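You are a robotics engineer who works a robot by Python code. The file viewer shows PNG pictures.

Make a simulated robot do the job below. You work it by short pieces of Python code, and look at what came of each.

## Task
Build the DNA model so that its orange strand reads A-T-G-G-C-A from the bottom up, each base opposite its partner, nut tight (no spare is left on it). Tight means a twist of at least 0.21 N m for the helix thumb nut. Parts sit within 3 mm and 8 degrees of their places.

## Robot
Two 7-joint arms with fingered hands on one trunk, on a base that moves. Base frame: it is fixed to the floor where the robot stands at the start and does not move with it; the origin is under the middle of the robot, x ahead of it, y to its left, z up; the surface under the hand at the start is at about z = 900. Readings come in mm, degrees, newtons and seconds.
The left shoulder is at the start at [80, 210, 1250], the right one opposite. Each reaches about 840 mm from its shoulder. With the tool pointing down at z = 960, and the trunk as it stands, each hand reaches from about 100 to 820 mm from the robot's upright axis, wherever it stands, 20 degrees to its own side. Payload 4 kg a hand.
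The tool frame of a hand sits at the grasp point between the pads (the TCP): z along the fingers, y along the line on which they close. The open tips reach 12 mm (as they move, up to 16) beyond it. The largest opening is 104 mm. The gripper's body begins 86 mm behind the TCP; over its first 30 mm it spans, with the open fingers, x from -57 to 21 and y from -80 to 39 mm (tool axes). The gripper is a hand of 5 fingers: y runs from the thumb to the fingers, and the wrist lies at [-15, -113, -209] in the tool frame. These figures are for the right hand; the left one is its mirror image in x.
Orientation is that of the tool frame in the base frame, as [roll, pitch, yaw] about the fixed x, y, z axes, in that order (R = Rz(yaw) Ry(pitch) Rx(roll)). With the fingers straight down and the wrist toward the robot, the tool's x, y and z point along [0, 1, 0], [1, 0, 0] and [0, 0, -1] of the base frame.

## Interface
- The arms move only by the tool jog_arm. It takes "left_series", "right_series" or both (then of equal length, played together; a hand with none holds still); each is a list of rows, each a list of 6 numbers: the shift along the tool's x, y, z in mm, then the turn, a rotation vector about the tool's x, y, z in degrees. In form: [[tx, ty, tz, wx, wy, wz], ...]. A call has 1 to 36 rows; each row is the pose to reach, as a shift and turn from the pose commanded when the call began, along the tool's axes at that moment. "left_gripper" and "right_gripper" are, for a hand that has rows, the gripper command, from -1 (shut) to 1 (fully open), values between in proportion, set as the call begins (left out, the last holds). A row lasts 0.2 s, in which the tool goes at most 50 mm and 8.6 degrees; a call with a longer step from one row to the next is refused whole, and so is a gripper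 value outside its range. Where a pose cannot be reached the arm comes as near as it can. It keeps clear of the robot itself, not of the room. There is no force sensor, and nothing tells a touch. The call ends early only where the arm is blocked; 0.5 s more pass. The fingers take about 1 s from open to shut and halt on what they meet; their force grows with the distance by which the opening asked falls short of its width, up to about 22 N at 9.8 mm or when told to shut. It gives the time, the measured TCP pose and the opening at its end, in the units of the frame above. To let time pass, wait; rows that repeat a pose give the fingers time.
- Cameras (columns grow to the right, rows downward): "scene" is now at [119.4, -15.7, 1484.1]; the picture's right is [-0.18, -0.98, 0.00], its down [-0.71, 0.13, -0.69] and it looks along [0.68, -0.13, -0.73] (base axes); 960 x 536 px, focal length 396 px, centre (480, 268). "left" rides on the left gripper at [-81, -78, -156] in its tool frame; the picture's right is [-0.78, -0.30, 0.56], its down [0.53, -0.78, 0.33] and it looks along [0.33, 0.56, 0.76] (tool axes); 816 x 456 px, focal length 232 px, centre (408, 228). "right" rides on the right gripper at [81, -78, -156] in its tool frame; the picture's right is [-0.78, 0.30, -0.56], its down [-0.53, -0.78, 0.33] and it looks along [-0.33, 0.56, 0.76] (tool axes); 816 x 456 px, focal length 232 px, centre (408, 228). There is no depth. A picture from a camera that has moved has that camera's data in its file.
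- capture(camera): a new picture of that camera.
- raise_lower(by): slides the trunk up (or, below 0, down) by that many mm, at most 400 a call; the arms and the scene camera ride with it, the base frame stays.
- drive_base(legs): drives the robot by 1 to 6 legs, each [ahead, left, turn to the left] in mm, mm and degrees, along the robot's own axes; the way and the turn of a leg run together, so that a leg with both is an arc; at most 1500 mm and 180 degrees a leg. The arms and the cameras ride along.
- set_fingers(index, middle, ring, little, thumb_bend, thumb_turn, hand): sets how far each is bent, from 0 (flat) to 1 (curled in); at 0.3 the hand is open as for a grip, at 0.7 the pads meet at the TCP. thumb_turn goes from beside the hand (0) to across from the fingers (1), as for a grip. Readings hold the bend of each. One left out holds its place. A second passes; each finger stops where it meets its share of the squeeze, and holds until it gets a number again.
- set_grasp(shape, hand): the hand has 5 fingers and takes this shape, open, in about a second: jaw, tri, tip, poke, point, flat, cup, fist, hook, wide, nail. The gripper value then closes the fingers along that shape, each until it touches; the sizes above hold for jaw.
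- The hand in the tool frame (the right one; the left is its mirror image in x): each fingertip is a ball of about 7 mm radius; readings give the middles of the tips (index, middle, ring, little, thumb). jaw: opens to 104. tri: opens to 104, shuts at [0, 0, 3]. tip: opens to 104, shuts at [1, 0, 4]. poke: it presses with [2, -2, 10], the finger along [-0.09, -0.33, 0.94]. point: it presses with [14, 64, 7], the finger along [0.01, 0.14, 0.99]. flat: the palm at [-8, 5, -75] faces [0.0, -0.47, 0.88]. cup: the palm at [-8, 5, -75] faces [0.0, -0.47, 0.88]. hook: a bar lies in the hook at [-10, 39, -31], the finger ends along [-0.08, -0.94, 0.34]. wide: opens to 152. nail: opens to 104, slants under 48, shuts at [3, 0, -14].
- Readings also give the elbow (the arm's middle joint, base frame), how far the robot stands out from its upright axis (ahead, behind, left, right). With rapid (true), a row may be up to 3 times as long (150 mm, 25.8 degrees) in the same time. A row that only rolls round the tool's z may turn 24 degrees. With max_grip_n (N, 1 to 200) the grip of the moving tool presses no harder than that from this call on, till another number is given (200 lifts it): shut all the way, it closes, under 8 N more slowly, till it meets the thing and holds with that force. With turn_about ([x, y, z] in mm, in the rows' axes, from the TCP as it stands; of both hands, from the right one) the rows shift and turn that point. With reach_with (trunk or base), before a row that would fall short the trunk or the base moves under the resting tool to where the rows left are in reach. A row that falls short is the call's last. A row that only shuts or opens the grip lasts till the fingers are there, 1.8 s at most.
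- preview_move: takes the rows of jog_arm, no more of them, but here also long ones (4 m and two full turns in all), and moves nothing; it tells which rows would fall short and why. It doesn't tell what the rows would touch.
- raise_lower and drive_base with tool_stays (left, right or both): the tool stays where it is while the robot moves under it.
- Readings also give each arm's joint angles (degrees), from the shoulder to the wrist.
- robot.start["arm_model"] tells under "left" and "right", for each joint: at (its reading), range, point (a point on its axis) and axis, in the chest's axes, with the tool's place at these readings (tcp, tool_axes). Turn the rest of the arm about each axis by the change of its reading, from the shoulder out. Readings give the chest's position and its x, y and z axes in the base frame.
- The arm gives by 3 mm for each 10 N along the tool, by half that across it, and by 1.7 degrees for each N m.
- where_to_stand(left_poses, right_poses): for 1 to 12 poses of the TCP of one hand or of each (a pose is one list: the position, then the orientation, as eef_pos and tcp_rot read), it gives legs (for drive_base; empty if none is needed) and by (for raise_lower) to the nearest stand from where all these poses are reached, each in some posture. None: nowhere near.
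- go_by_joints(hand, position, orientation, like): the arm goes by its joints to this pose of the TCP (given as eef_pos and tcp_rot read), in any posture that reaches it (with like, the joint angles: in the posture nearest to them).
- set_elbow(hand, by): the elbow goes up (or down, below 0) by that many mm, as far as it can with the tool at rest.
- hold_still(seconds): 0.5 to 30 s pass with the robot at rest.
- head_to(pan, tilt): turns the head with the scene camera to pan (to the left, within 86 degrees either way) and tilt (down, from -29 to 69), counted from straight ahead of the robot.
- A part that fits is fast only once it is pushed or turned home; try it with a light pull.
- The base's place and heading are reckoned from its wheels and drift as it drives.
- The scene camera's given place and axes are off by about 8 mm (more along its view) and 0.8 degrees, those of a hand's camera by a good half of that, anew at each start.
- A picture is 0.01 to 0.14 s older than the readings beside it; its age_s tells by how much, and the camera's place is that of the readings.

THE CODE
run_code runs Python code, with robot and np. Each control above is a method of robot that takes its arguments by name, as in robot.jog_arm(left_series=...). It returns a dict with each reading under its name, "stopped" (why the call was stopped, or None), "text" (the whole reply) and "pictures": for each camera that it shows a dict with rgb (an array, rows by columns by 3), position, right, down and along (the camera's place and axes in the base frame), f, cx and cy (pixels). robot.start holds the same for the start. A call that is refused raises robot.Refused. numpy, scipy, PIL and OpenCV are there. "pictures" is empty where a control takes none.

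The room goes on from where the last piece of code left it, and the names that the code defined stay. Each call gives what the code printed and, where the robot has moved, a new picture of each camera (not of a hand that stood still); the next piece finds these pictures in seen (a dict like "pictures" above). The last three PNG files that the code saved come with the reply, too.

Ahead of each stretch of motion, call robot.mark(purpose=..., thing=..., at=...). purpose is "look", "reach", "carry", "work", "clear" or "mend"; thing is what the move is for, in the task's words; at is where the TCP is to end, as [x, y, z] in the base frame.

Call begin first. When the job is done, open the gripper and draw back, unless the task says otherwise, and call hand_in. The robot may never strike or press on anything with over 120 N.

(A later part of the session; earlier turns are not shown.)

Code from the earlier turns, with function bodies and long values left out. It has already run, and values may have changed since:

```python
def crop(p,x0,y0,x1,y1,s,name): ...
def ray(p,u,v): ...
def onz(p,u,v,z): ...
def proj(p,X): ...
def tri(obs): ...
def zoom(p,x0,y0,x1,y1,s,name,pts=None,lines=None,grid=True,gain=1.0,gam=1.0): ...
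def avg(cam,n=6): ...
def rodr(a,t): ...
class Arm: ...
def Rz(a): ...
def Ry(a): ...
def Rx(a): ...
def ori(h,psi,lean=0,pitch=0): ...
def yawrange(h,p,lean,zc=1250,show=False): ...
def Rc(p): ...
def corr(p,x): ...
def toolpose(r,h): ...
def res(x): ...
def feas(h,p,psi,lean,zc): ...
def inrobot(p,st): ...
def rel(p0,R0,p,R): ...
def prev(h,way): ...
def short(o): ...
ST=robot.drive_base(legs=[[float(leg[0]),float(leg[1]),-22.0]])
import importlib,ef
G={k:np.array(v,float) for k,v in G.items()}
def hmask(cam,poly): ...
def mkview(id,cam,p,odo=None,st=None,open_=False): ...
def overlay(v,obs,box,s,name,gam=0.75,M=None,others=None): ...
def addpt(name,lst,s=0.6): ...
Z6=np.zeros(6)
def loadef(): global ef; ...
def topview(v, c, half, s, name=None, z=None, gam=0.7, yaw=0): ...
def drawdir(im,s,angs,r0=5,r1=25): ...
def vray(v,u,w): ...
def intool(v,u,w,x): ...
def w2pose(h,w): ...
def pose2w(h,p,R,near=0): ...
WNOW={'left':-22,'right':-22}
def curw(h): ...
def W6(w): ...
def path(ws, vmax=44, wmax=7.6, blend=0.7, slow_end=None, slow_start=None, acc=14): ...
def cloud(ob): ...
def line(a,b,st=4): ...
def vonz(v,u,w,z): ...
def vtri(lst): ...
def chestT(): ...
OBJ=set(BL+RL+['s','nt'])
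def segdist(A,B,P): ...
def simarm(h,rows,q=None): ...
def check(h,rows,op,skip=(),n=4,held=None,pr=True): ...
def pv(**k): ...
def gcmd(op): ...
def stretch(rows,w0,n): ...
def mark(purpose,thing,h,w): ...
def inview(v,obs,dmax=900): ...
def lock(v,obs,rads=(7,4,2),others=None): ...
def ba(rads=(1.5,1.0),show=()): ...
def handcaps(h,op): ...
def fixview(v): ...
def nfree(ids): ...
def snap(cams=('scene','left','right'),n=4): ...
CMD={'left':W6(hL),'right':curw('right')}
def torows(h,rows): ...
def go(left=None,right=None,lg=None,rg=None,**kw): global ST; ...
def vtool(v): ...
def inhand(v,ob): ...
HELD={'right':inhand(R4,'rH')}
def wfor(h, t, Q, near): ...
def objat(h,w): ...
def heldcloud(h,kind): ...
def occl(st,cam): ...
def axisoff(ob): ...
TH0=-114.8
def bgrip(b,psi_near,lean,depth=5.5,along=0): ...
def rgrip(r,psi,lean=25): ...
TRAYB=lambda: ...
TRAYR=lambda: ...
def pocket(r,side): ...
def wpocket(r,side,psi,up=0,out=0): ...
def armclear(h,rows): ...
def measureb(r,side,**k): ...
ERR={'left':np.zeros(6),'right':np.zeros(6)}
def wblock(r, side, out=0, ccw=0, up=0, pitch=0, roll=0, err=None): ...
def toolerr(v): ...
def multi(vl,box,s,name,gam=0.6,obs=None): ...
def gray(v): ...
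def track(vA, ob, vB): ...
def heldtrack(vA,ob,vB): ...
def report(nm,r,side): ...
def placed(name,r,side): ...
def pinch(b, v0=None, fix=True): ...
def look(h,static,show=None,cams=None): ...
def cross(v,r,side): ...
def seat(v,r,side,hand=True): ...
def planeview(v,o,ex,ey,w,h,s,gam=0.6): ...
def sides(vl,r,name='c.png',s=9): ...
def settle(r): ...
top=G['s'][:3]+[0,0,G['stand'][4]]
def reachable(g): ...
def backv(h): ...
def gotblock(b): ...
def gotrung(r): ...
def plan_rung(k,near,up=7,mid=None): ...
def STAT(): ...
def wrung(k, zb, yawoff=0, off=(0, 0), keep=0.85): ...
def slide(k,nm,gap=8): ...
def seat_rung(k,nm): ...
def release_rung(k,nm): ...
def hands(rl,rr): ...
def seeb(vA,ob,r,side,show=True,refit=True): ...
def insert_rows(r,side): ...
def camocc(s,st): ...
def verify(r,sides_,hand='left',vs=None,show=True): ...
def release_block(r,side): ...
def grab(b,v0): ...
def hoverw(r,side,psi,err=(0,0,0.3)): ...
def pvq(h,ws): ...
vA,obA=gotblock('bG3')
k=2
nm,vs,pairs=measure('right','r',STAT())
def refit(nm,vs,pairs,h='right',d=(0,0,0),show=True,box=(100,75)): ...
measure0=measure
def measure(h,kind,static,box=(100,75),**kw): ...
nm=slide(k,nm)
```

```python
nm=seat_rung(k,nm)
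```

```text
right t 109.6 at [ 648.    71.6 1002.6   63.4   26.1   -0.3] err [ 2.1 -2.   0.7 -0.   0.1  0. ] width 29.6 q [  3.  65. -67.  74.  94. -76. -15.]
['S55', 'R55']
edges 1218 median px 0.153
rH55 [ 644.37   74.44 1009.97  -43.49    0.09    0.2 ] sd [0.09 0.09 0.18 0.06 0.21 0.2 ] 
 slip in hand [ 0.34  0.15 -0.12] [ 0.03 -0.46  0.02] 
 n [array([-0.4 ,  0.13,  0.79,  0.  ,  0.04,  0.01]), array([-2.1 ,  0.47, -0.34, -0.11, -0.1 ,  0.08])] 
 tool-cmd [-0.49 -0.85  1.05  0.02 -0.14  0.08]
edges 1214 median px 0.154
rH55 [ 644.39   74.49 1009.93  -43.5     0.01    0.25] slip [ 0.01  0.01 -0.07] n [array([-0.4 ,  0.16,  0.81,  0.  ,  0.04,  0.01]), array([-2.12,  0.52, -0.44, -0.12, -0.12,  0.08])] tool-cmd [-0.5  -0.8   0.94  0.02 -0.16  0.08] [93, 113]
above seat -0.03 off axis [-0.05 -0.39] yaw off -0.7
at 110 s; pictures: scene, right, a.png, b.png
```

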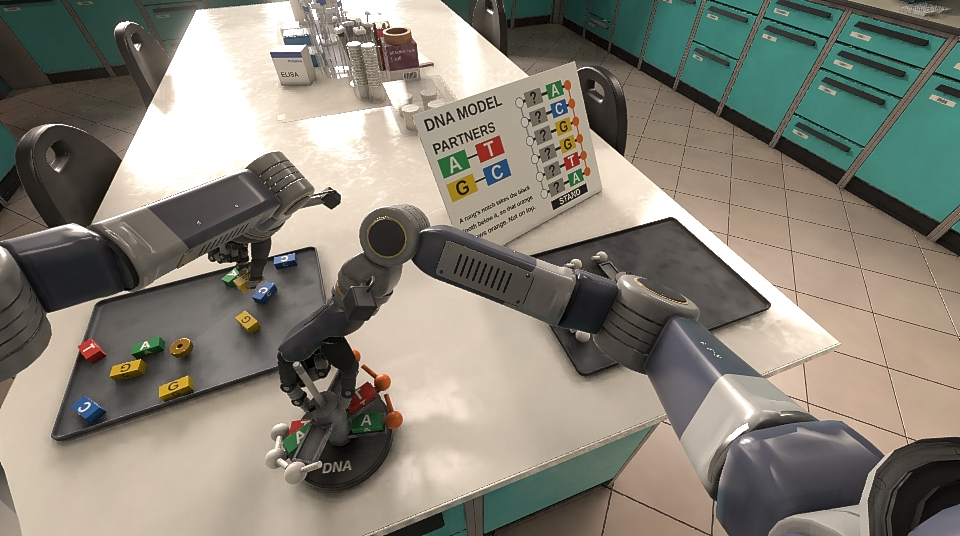

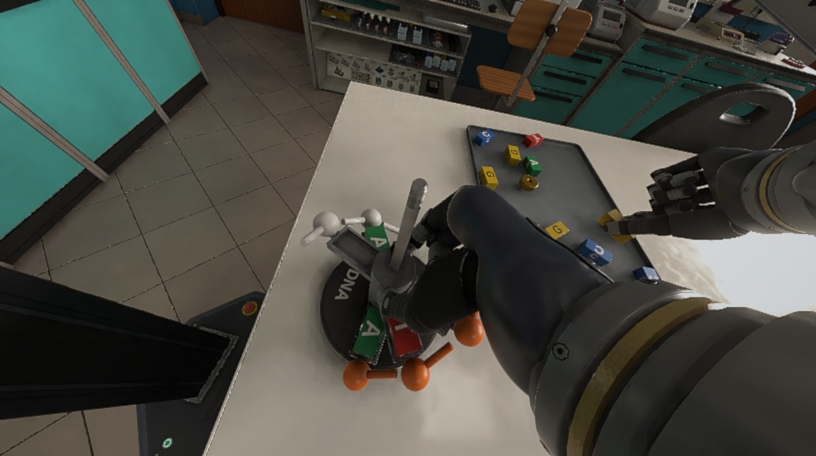

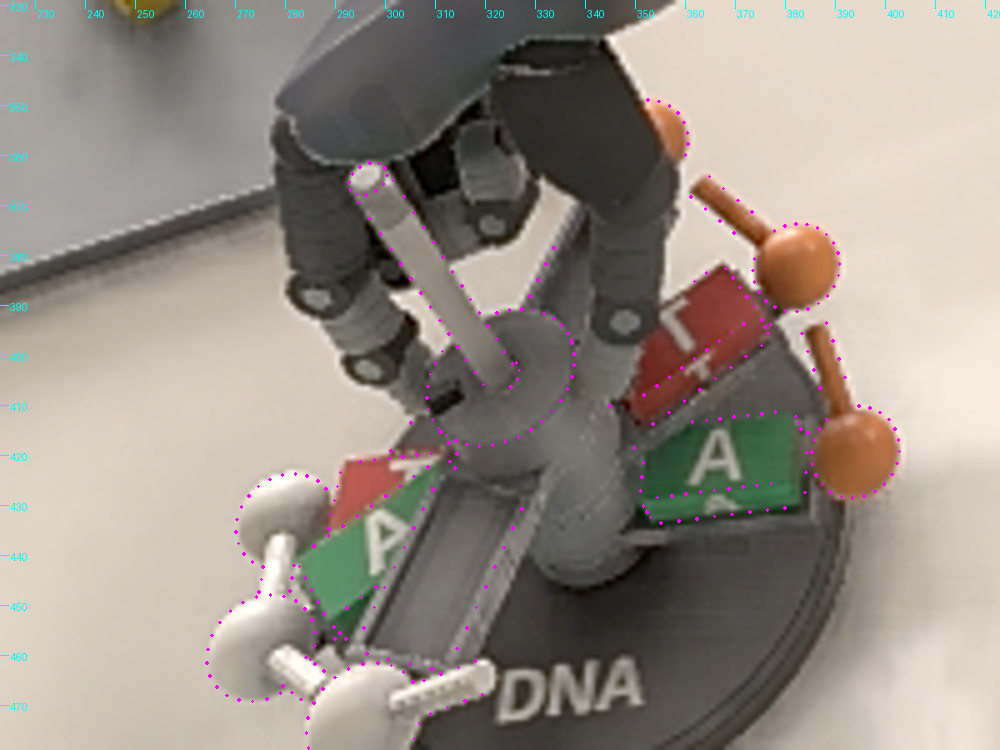

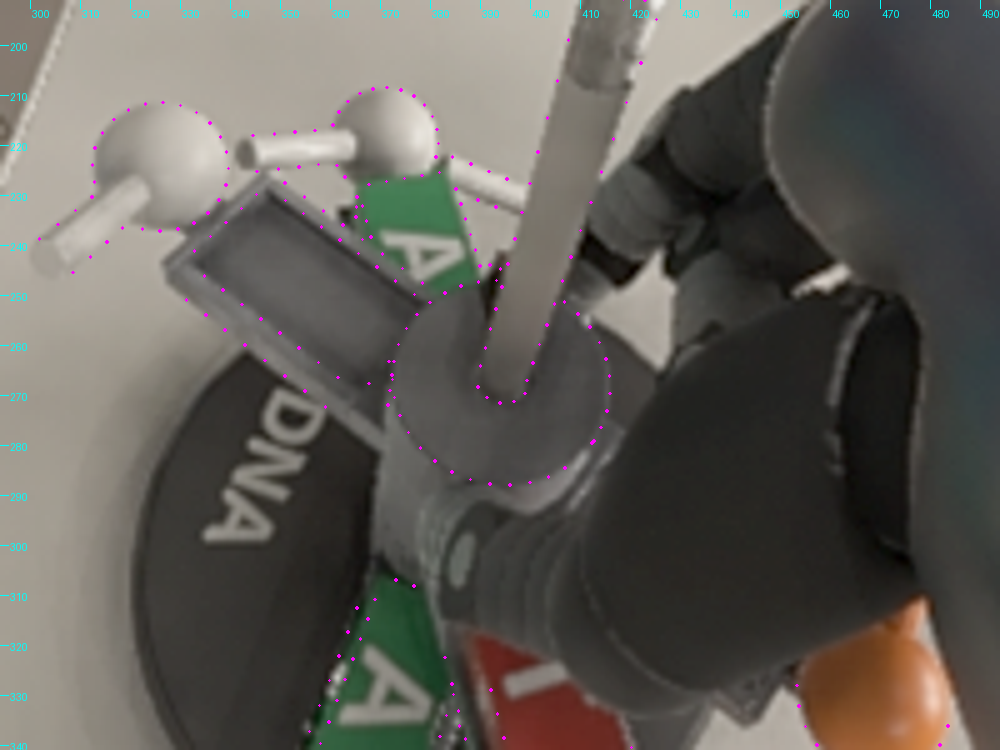

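```python
release_rung(k,nm)
c=CMD['right'].copy()
def rungopt(r,psi,dpsi,lean,k):
    g=rgrip(r,psi,lean);h=g+[0,0,45,0,0,0];T=np.r_[top[:2],top[2]+27+7-8,psi+dpsi,lean,0];D=T.copy();D[2]=G['s'][2]+27*(k+1)-8
    ws=[c+backv('right')*60,c+[0,-130,80,0,0,0],h+[0,70,50,0,0,0],g,g+[0,0,70,0,0,0],[615,(g[1]+T[1])/2-60,1095,psi+dpsi/2,lean,0],T+[0,-100,25,0,0,0],T,D]
    print(r,psi,'->',psi+dpsi,'lean',lean,'k',k,pvq('right',ws),check('right',[h,g],46,pr=False,n=3),check('right',[T,D],32,pr=False,n=2))
for ps in(-86,-92,-98):rungopt('r2',ps,185,25,3)
rungopt('r2',-92,185,20,3)
for ps in(0,20,35):rungopt('r0',ps,40,22,4)
for ps in(20,35,45):
    for ln in(5,15):rungopt('r1',ps,-103,ln,5)
for ps in(30,47):rungopt('r0',ps,4,25,3)
for ps in(48,60):rungopt('r1',ps,-139,12,4)
```

```text
right t 111.1 at [ 646.6   72.5 1001.2   63.4   26.1   -0.2] err [ 0.7 -1.2 -0.7  0.   0.1  0.1] width 49.5 q [  3.  65. -67.  74.  94. -76. -15.]
r2 -86 -> 99 lean 25 k 3 ok [('r1', (4.2, 'thumb', 1)), ('r2', (4.7, 'ttip', 1)), ('table', (10.9, 'ttip', 1))] [('rP2', (9.5, 'itip', 1)), ('s', (9.9, 'mid', 1))]
r2 -92 -> 93 lean 25 k 3 ok [('r1', (1.3, 'thumb', 1)), ('r2', (4.8, 'ttip', 1)), ('table', (10.9, 'ttip', 1))] [('rP2', (9.2, 'itip', 1)), ('s', (9.8, 'mid', 1))]
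r2 -98 -> 87 lean 25 k 3 ok [('r1', (-0.8, 'thumb', 1)), ('r2', (2.6, 'lit', 1)), ('table', (10.9, 'ttip', 1))] [('rP2', (9.2, 'itip', 1)), ('s', (9.8, 'mid', 1))]
r2 -92 -> 93 lean 20 k 3 ok [('r1', (1.0, 'thumb', 1)), ('r2', (4.8, 'ttip', 1)), ('table', (11.0, 'ttip', 1))] [('s', (7.5, 'palm', 1)), ('rP2', (9.1, 'itip', 1))]
r0 0 -> 40 lean 22 k 4 ok [('r0', (3.1, 'ttip', 1)), ('table', (11.0, 'ttip', 1)), ('r1', (14.3, 'lit', 1))] [('s', (8.7, 'mid', 1)), ('rP2', (36.5, 'itip', 1))]
r0 20 -> 60 lean 22 k 4 ok [('r0', (3.7, 'ttip', 1)), ('r1', (8.9, 'lit', 1)), ('table', (11.0, 'ttip', 1))] [('s', (8.9, 'mid', 1)), ('rP2', (35.5, 'itip', 1))]
r0 35 -> 75 lean 22 k 4 ok [('r0', (4.7, 'ttip', 1)), ('table', (11.0, 'ttip', 1)), ('trayR', (12.3, 'itip', 1))] [('s', (8.8, 'mid', 1)), ('rP2', (35.2, 'itip', 1))]
r1 20 -> -83 lean 5 k 5 body|29.0 [('r1', (4.0, 'ttip', 1)), ('table', (11.0, 'itip', 1)), ('r2', (22.2, 'thumb', 1))] [('s', (2.6, 'mid', 1)), ('rP2', (61.9, 'ttip', 1))]
r1 20 -> -83 lean 15 k 5 body|4.0  [('r1', (3.9, 'ttip', 1)), ('table', (11.0, 'ttip', 1)), ('r2', (15.0, 'lit', 1))] [('s', (6.0, 'mid', 1)), ('rP2', (61.9, 'ttip', 1))]
r1 35 -> -68 lean 5 k 5 body|21.0 [('r1', (4.7, 'ttip', 1)), ('table', (11.0, 'itip', 1)), ('r2', (12.6, 'thumb', 1))] [('s', (2.6, 'mid', 1)), ('rP2', (62.3, 'ttip', 1))]
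r1 35 -> -68 lean 15 k 5 ok [('r1', (4.7, 'ttip', 1)), ('r2', (9.6, 'thumb', 1)), ('table', (11.0, 'ttip', 1))] [('s', (6.2, 'mid', 1)), ('rP2', (62.2, 'ttip', 1))]
r1 45 -> -58 lean 5 k 5 ok [('r1', (4.7, 'ttip', 1)), ('r2', (6.8, 'thumb', 1)), ('table', (11.0, 'itip', 1))] [('s', (2.4, 'mid', 1)), ('rP2', (62.5, 'ttip', 1))]
r1 45 -> -58 lean 15 k 5 ok [('r2', (4.2, 'thumb', 1)), ('r1', (4.7, 'ttip', 1)), ('table', (11.0, 'ttip', 1))] [('s', (6.0, 'mid', 1)), ('rP2', (62.5, 'ttip', 1))]
r0 30 -> 34 lean 25 k 3 ok [('r0', (4.7, 'ttip', 1)), ('r1', (10.5, 'lit', 1)), ('table', (10.9, 'ttip', 1))] [('s', (9.9, 'mid', 1)), ('rP2', (12.2, 'ttip', 1))]
r0 47 -> 51 lean 25 k 3 ok [('r0', (4.7, 'ttip', 1)), ('trayR', (9.8, 'itip', 1)), ('table', (10.9, 'ttip', 1))] [('s', (9.9, 'mid', 1)), ('rP2', (10.5, 'itip', 1))]
r1 48 -> -91 lean 12 k 4 body|12.0 [('r2', (3.6, 'thumb', 1)), ('r1', (4.6, 'ttip', 1)), ('table', (11.0, 'ttip', 1))] [('s', (4.3, 'mid', 1)), ('rP2', (35.0, 'ttip', 1))]
r1 60 -> -79 lean 12 k 4 body|18.0 [('r2', (-0.0, 'thumb', 1)), ('r1', (4.7, 'ttip', 1)), ('table', (11.0, 'ttip', 1))] [('s', (4.5, 'mid', 1)), ('rP2', (35.1, 'ttip', 1))]
at 111 s; pictures: scene, right
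```

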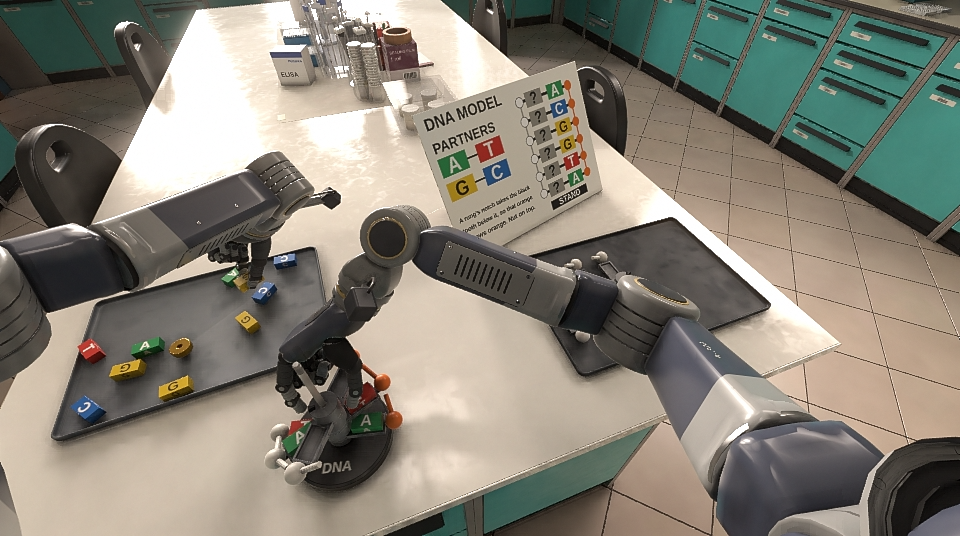

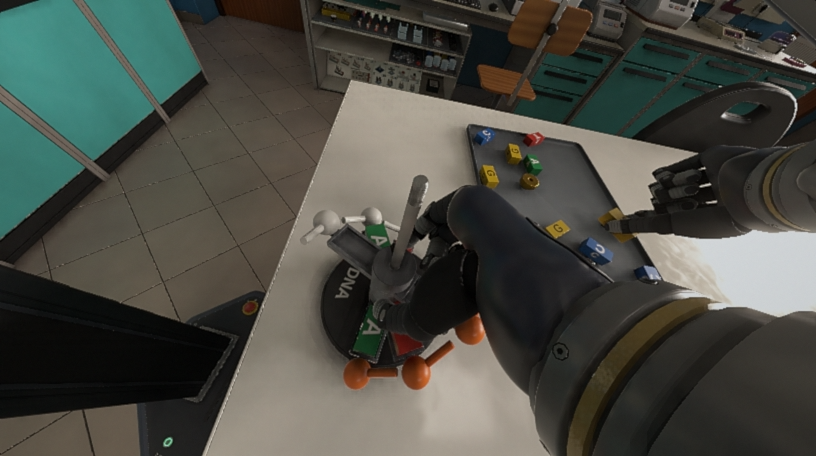

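```python
gR=rgrip('r2',-86);hR=gR+[0,0,45,0,0,0];c=CMD['right'].copy()
rowsR=path([c,c+backv('right')*60,c+[20,-130,80,-20,0,0],hR+[0,70,50,15,0,0],hR],slow_start=(15,12))
check('right',rowsR,48,n=6)
wP=hoverw('rP2','o',47);cL=CMD['left'].copy()
rl=path([cL,[820,70,1060,35,-26,0],wP+[30,-10,45,0,0,0],wP],slow_end=(20,8))
rowsL=np.vstack([[cL]*(len(rowsR)-len(rl)-3),rl]);print(len(rl),len(rowsR))
check('left',rowsL,20,held=heldcloud('left','b'),n=6);armclear('left',rl);hands(rowsL,rowsR);pv(left=rowsL,right=rowsR)
```

```text
right 25 rows; near: [('rP2', (6.7, 'ttip', 0)), ('s', (15.7, 'mid', 0)), ('rP1', (19.4, 'itip', 0)), ('bP1o', (24.8, 'ttip', 0)), ('bP1w', (27.3, 'itip', 0)), ('r2', (28.8, 'itip', 24))] ; ik err 0.0 0.0 q [ 64.  49. -71.  98.  15. -82.  89.]
hover [ 674.99   46.91 1008.12   47.31  -28.82   -0.77]
13 25
left 22 rows; near: [('held-rP2', (1.3, '', 19)), ('rP2', (5.8, 'idx', 21)), ('held-rP1', (11.4, '', 21)), ('held-s', (17.5, '', 21)), ('s', (17.7, 'lit', 21)), ('held-bP1o', (20.5, '', 21))] ; ik err 0.1 0.0 q [   5.  105. -118.   81.  103. -111.  128.]
hand/forearm to rod: 190/128 184/127 173/125 157/126 143/125 121/133 91/136 59/133 38/123 29/114 25/109 21/104 18/100 | elbow [ 683.  196. 1340.] [ 682.  172. 1330.]
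hand to hand [ 77  71  64  67  82 103 120 138 157 173 185 192 193 170 144 119  99  93 101 113 130 153 178 187 190]
preview: ok
at 111 s; pictures: scene
```

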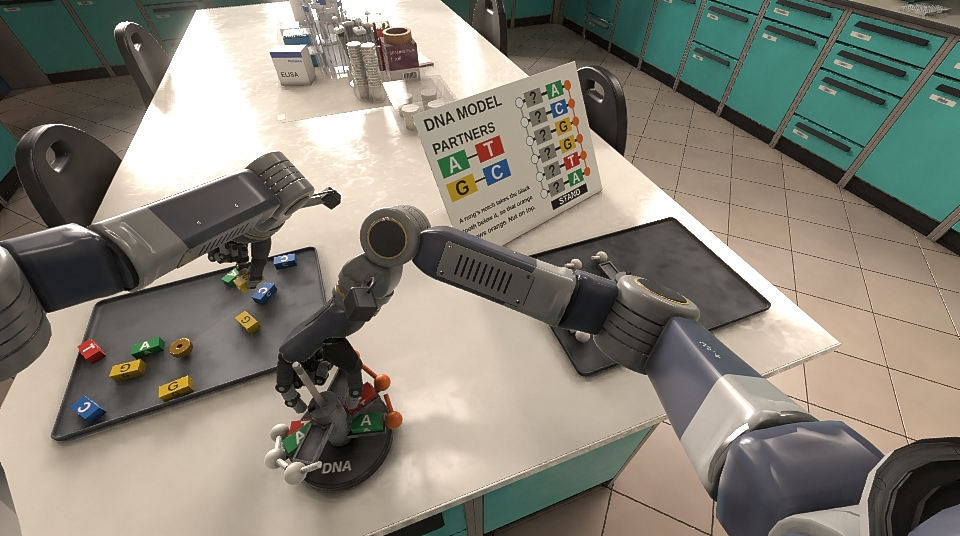

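```python
rl=path([cL,[820,70,1070,35,-26,0],wP+[8,-4,60,0,0,0],wP],slow_end=(22,8))
rowsL=np.vstack([[cL]*(len(rowsR)-len(rl)-1),rl])
o=check('left',rowsL,20,held=heldcloud('left','b'),n=6);armclear('left',rl);hands(rowsL,rowsR)
if pv(left=rowsL,right=rowsR) and o[0][1][0]>2.3:
    mark('carry','base G','left',wP);go(left=rowsL,right=rowsR)
    v=seeb(vA,obA,'rP2','o');s=cross(v,'rP2','o')
```

```text
left 24 rows; near: [('held-rP2', (3.7, '', 23)), ('rP2', (5.8, 'idx', 23)), ('held-rP1', (11.4, '', 23)), ('held-s', (17.5, '', 23)), ('s', (17.7, 'lit', 23)), ('held-bP1o', (20.5, '', 23))] ; ik err 0.1 0.0 q [   4.  106. -120.   81.  104. -110.  128.]
hand/forearm to rod: 190/129 184/128 173/128 157/130 143/131 111/143 78/145 44/143 24/129 21/119 20/113 19/107 18/102 | elbow [ 677.  199. 1357.] [ 679.  169. 1336.]
hand to hand [ 77  71  64  67  82 103 120 138 157 178 200 219 230 228 203 177 152 130 115 115 130 154 179 187 190]
preview: ok
left t 117.2 at [ 674.6   46.2 1010.3   47.4  -29.    -0.5] err [-0.4 -0.7  2.2  0.1 -0.2  0.2] width 14.4 q [   5.  105. -118.   81.  103. -111.  128.]
right t 117.2 at [ 631.7 -467.9  967.2  -86.1   25.2    0.2] err [-0.6  3.6 -0.2 -0.1  0.2  0.2] width 49.5 q [ 64.  49. -72.  99.  14. -82.  90.]
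['L56']
letter shift px [ 0.18 -0.25] turn -0.91 scale -0.001 match 0.884 -> tool [-0.1   0.21  0.23]
n [ 0.21  0.17 -0.65 -0.06 -0.11  0.07] tool-cmd [-0.85 -0.76  1.12  0.22 -0.13  0.23] rung [-0.13 -0.41] -0.8
bH bottom off pocket (out, ccw, up) [-0.03 -0.5  10.07] yaw 0.32 roll,pitch 0.27 5.13
['S57']
edges 57 median px 0.169
[29, 28] [0.11 0.13 0.13 0.42 0.43 0.48]
bX bottom off pocket (out, ccw, up) [ 1.06 -1.08 10.41] yaw 1.17 roll,pitch 0.76 4.19
at 117 s; pictures: scene, right, left, a.png, b.png
```

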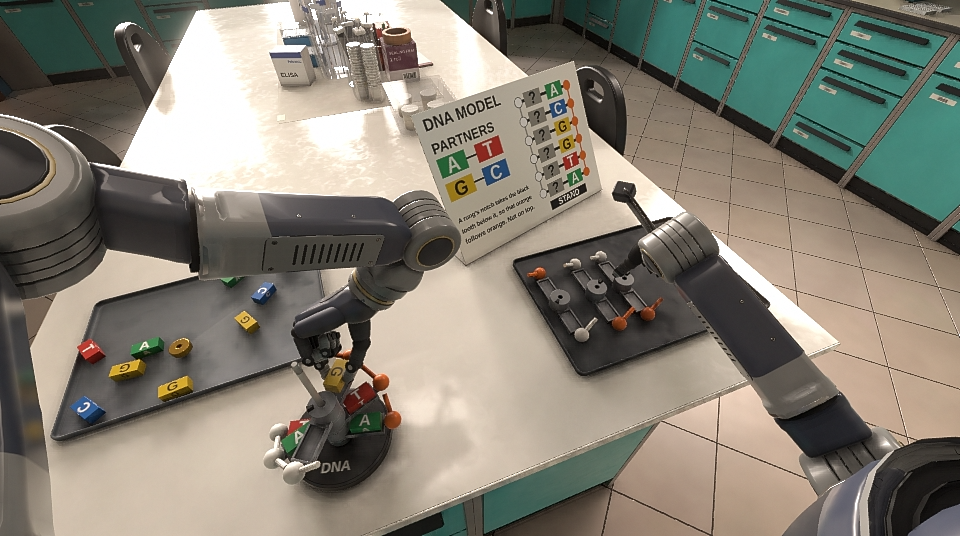

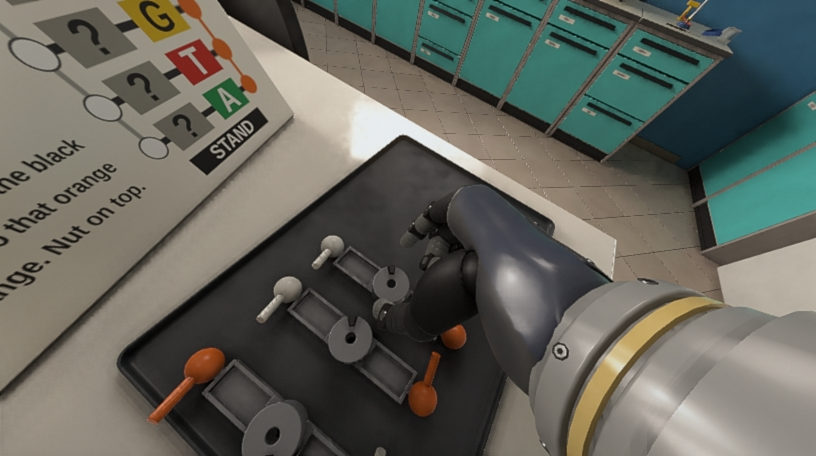

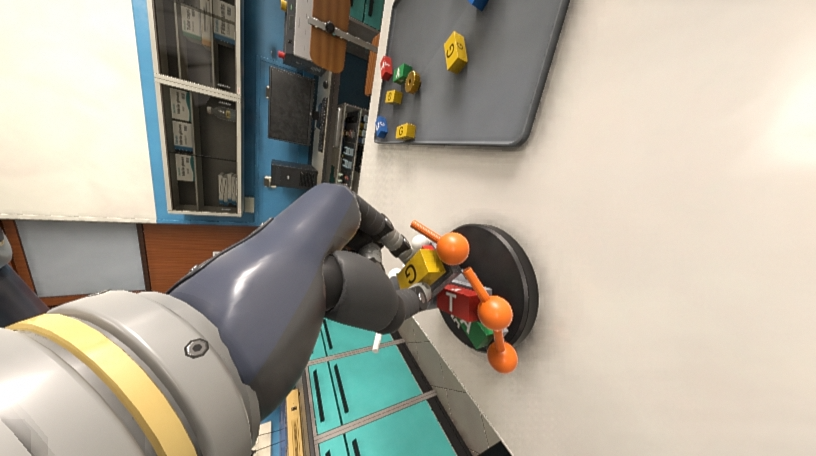

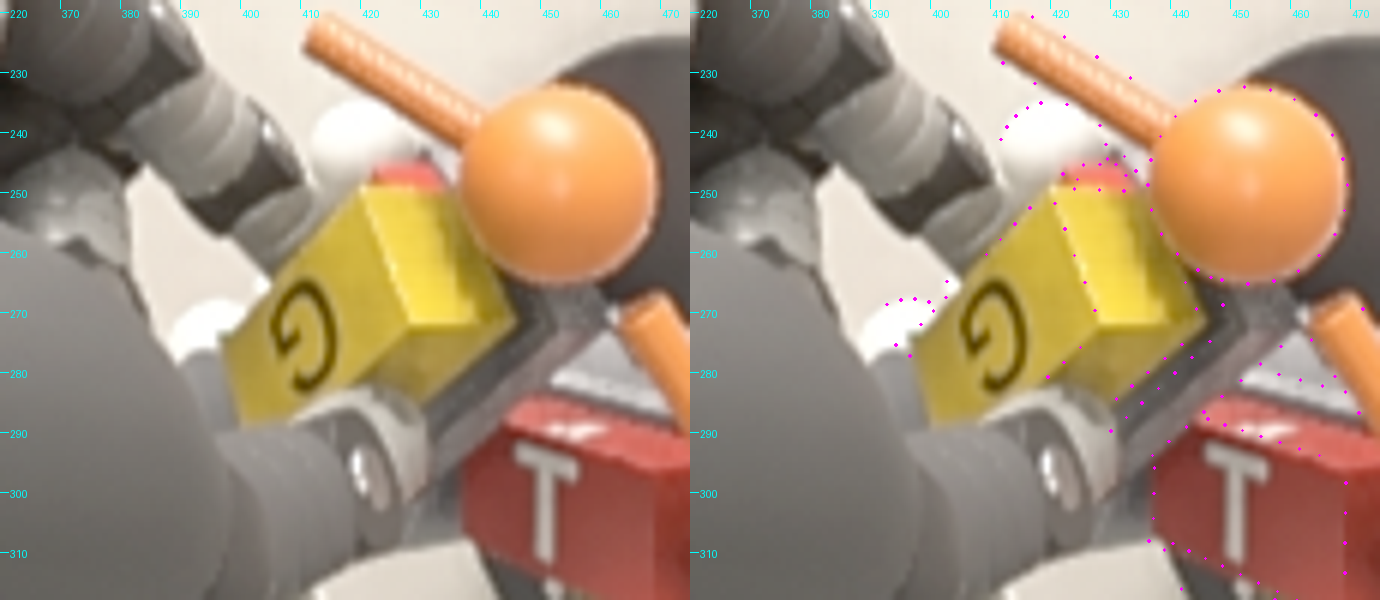

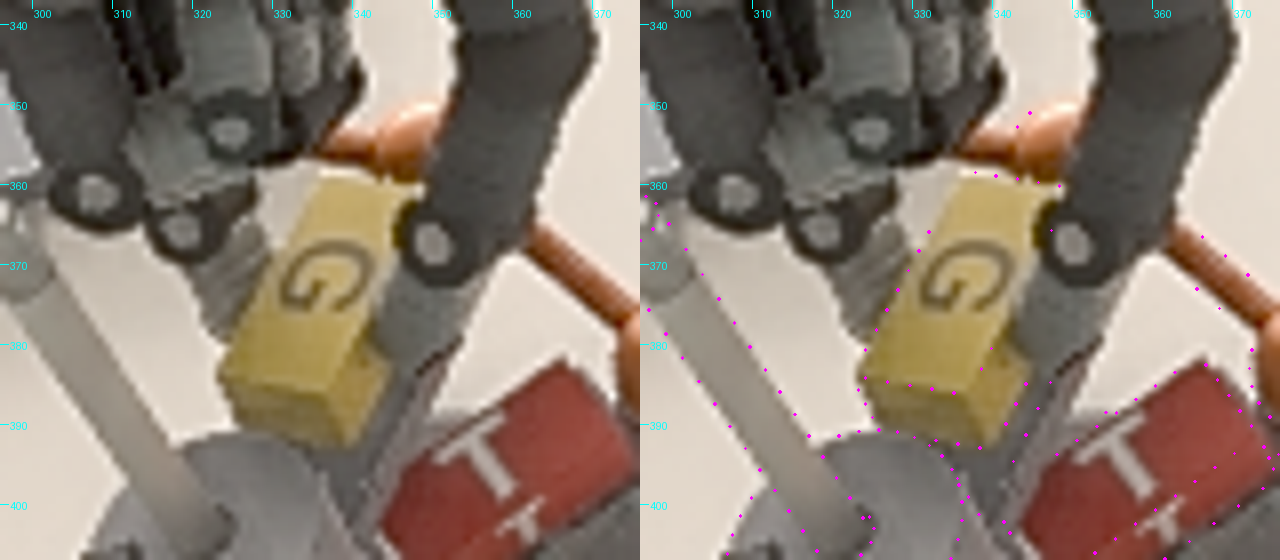

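```python
def insert(r,side,wx=.7):
    global v,s
    if wx:G['bH']=G['bH']*(1-wx)+G['bX']*wx;HELD['left']=inhand(v,'bH')
    rows=insert_rows(r,side);print(np.round(np.array(rows)-CMD['left'],1)[[0,-1]])
    if pv(left=rows):
        mark('carry','base','left',rows[-1]);go(left=rows)
        v=seeb(vA,obA,r,side,show=False,refit=False);s=seat(v,r,side)
insert('rP2','o')
```

```text
[[ -0.8   1.8  -2.7  -0.9  -0.5  -0.5]
 [ -0.4   1.5 -11.2  -0.9   4.5  -0.5]]
preview: ok
left t 118.9 at [675.   48.9 997.4  46.4 -24.4  -1.4] err [ 0.4  0.6  0.5 -0.1 -0.1 -0.1] width 14.9 q [   6.  105. -118.   86.  100. -108.  133.]
['L58']
letter shift px [-0.41 -0.15] turn -0.16 scale 0.024 match 0.918 -> tool [ 0.12  0.12 -0.35]
n [-1.    0.05 -0.09  0.12 -0.06 -0.06] tool-cmd [-0.69  0.93  0.22 -0.12 -0.12 -0.28] rung [-0.13 -0.41] -0.8
bH bottom off pocket (out, ccw, up) [-1.44  1.73 -1.37] yaw -0.92 roll,pitch -0.87 0.64
['S59']
rung moved [ 0.85 -0.2   0.58  1.02  1.88  1.72] n [-0.57 -0.11  0.36 -0.01 -0.03  0.03]
block bottom in rung frame (out,ccw,up) [-0.73  0.66  0.26] tilt [-1.98 -0.54  0.  ]
at 119 s; pictures: scene, left, a.png, b.png
```

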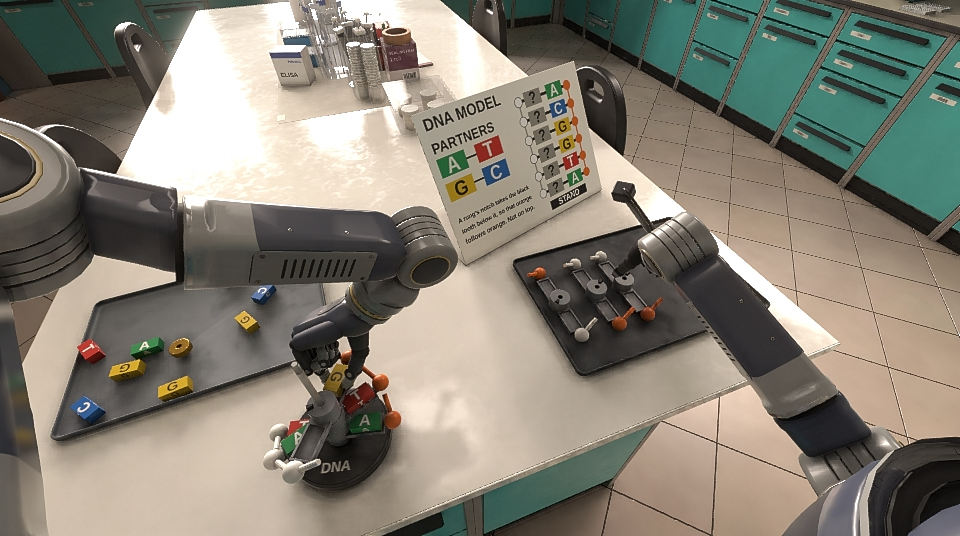

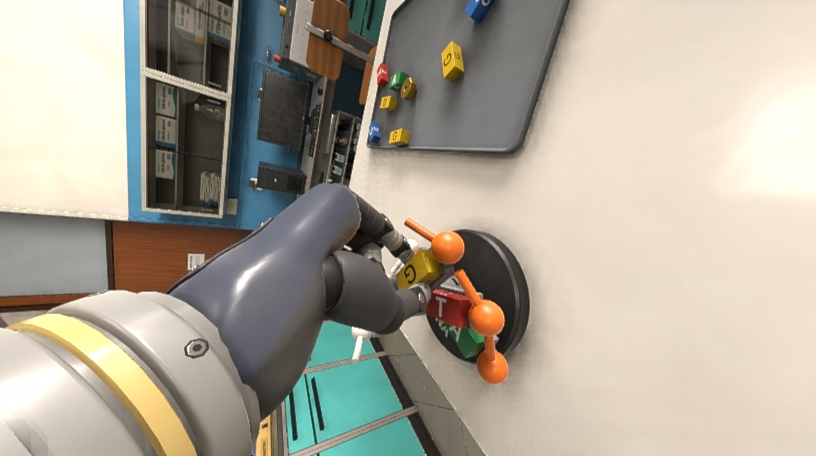

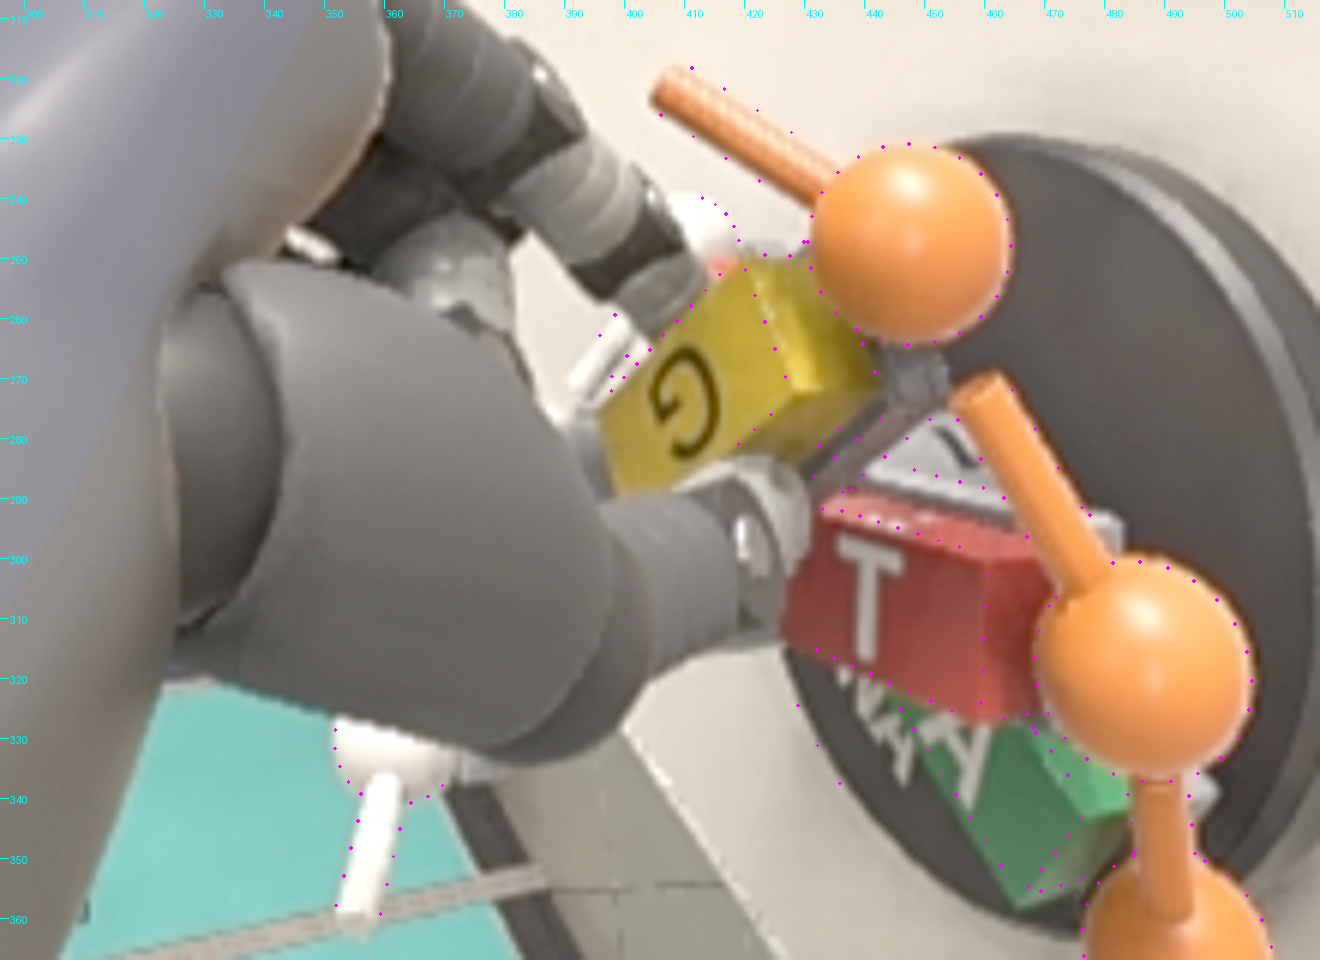

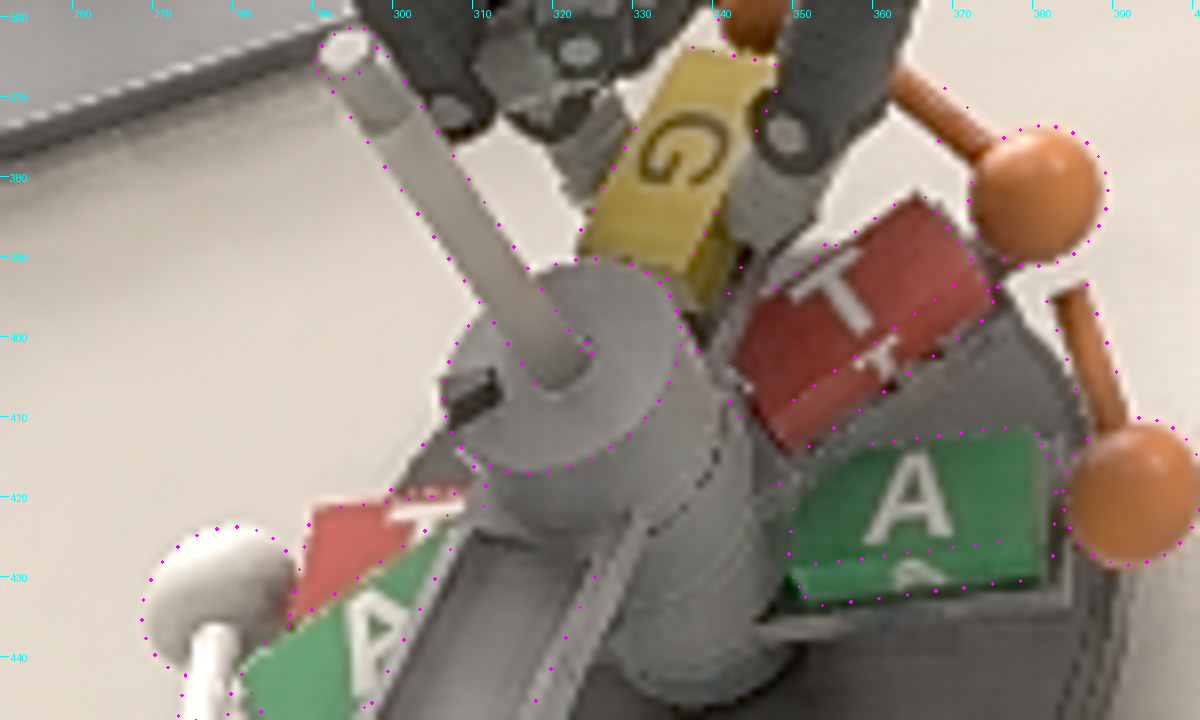

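```python
release_block('rP2','o')
c=CMD['left'].copy()
gL=bgrip('bC2',40,10,4.8);print(gL)
rowsL=path([c,c+backv('left')*50,[830,70,1050,43,-8,0],gL+[-10,-5,55,0,0,0],gL],slow_start=(12,10),slow_end=(15,6))
o=check('left',rowsL,30,n=6);armclear('left',rowsL);ok=pv(left=rowsL)
```

```text
left t 120.4 at [674.8  47.5 997.3  46.4 -24.4  -1.4] err [ 0.2 -0.8  0.4 -0.1 -0.1 -0.1] width 30.4 q [   6.  105. -118.   86.  100. -108.  133.]
[981.26 113.07 916.52  40.12  10.     0.  ]
left 15 rows; near: [('bP2o', (2.6, 'ttip', 0)), ('bC2', (4.6, 'ttip', 14)), ('rP2', (5.0, 'idx', 0)), ('table', (5.1, 'itip', 14)), ('s', (15.0, 'lit', 0)), ('bP1o', (19.1, 'ttip', 0))] ; ik err 0.1 0.0 q [  28.   92. -124.   59.   68.  -59.  113.]
hand/forearm to rod: 15/97 20/106 32/121 58/130 93/134 112/136 127/135 144/133 155/133 162/135 166/134 167/131 167/129 167/128 168/127 | elbow [ 680.  273. 1347.] [ 695.  285. 1269.]
preview: ok
at 120 s; pictures: scene, left
```

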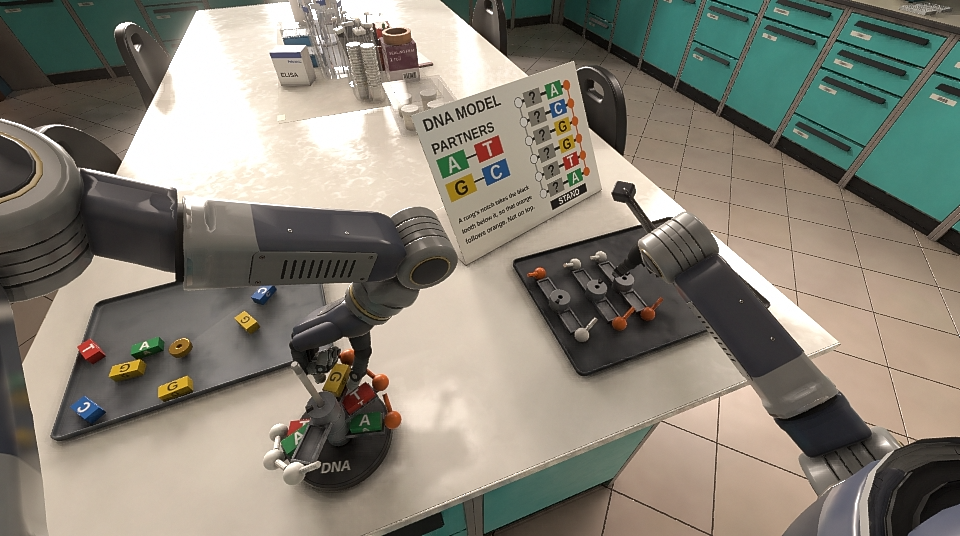

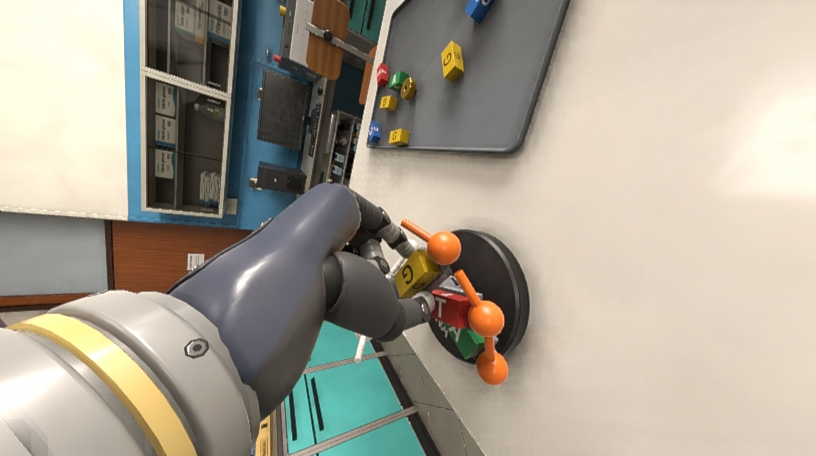

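```python
rowsL=path([c,c+backv('left')*50,[830,70,1050,43,-8,0],gL+[-10,-5,55,0,0,0],gL+[0,0.5,-1.2,0,0,0]],slow_start=(12,10),slow_end=(15,6))
mark('reach','base C','left',gL);go(left=rowsL)
(vL0,),pl=look('left',TRAYB());print('L off',pose2w('left',*vtool(vL0),WNOW['left'])-gL)
vs=verify('rP2','o',hand=None)
vA,obA=grab('bC2',vL0)
wP=hoverw('rP2','w',47);c=CMD['left'].copy()
rows=path([c,c+[-3,0,50,0,0,0],[780,170,1040,44,12,0],wP+[15,20,45,0,0,0],wP],slow_start=(10,10),slow_end=(20,8))
o=check('left',rows,20,held=heldcloud('left','b'),n=6);armclear('left',rows);pv(left=np.vstack([rows,wP+[0,0,-12,0,-5,0]]))
```

```text
left t 124.2 at [979.9 113.  915.7  40.1  10.   -0.1] err [-1.4 -0.6  0.4 -0.   0.  -0.1] width 30.5 q [  29.   92. -122.   61.   65.  -61.  114.]
['L60']
L60 [-0.52  1.38  0.52  0.08 -0.09  0.12] tool-cmd [-2.24  1.54  0.33  0.03 -0.01 -0.23]
L off [-2.24  2.04 -0.87  0.03 -0.01 -0.23]
['S61']
rP2 off axis/height [0.15 0.31 0.3 ] yaw-nominal 0.5 tilt [0.12 0.11]
[37] q2o bottom off pocket (out, ccw, up) [-0.54  0.36  0.57] yaw 0.21 roll,pitch 0.37 0.96
left t 124.7 at [982.4 110.6 916.6  40.1   9.9  -0.1] err [-1.4 -0.6  0.3 -0.  -0.1 -0.1] width 30.5 q [  28.   92. -122.   60.   66.  -61.  113.]
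left t 125.8 at [982.7 110.8 916.3  40.1   9.9  -0.1] err [-1.1 -0.4  0.  -0.  -0.1 -0.1] width 16.9 q [  28.   92. -122.   60.   66.  -61.  113.]
['L62']
L62 [-0.84  1.44  0.32  0.04 -0.08  0.1 ] tool-cmd [-2.48  1.51  0.55  0.02  0.02 -0.21]
edges 24 median px 0.143
bHL62 [979.23 111.73 921.52 128.63  -0.43  -0.71] moved [-2.03 -1.34  0.2  -1.49] sd [0.15 0.18 0.3  0.65 0.55 0.58]
grip point in block frame [-0.48 -2.27 -4.66] [-1.1, 13.2, 3.9] [0.9, -16.6, 3.2]
hover [ 615.11  104.85 1008.49   49.2    14.23    0.19]
left 16 rows; near: [('held-rP2', (3.7, '', 15)), ('rP2', (10.4, 'ttip', 15)), ('held-rP1', (11.3, '', 15)), ('table', (12.3, 'itip', 0)), ('held-s', (17.5, '', 15)), ('held-bP1w', (20.6, '', 15))] ; ik err 17.8 3.4 q [  33.   92.  -99.  133.   68. -114.  171.]
hand/forearm to rod: 171/130 172/134 166/138 143/128 118/106 98/88 81/81 65/81 51/88 41/102 25/120 30/124 32/115 32/109 32/103 33/98 | elbow [ 616.  377. 1402.] [ 690.  317. 1259.]
preview: ok
at 126 s; pictures: scene, left, b.png, a.png
```

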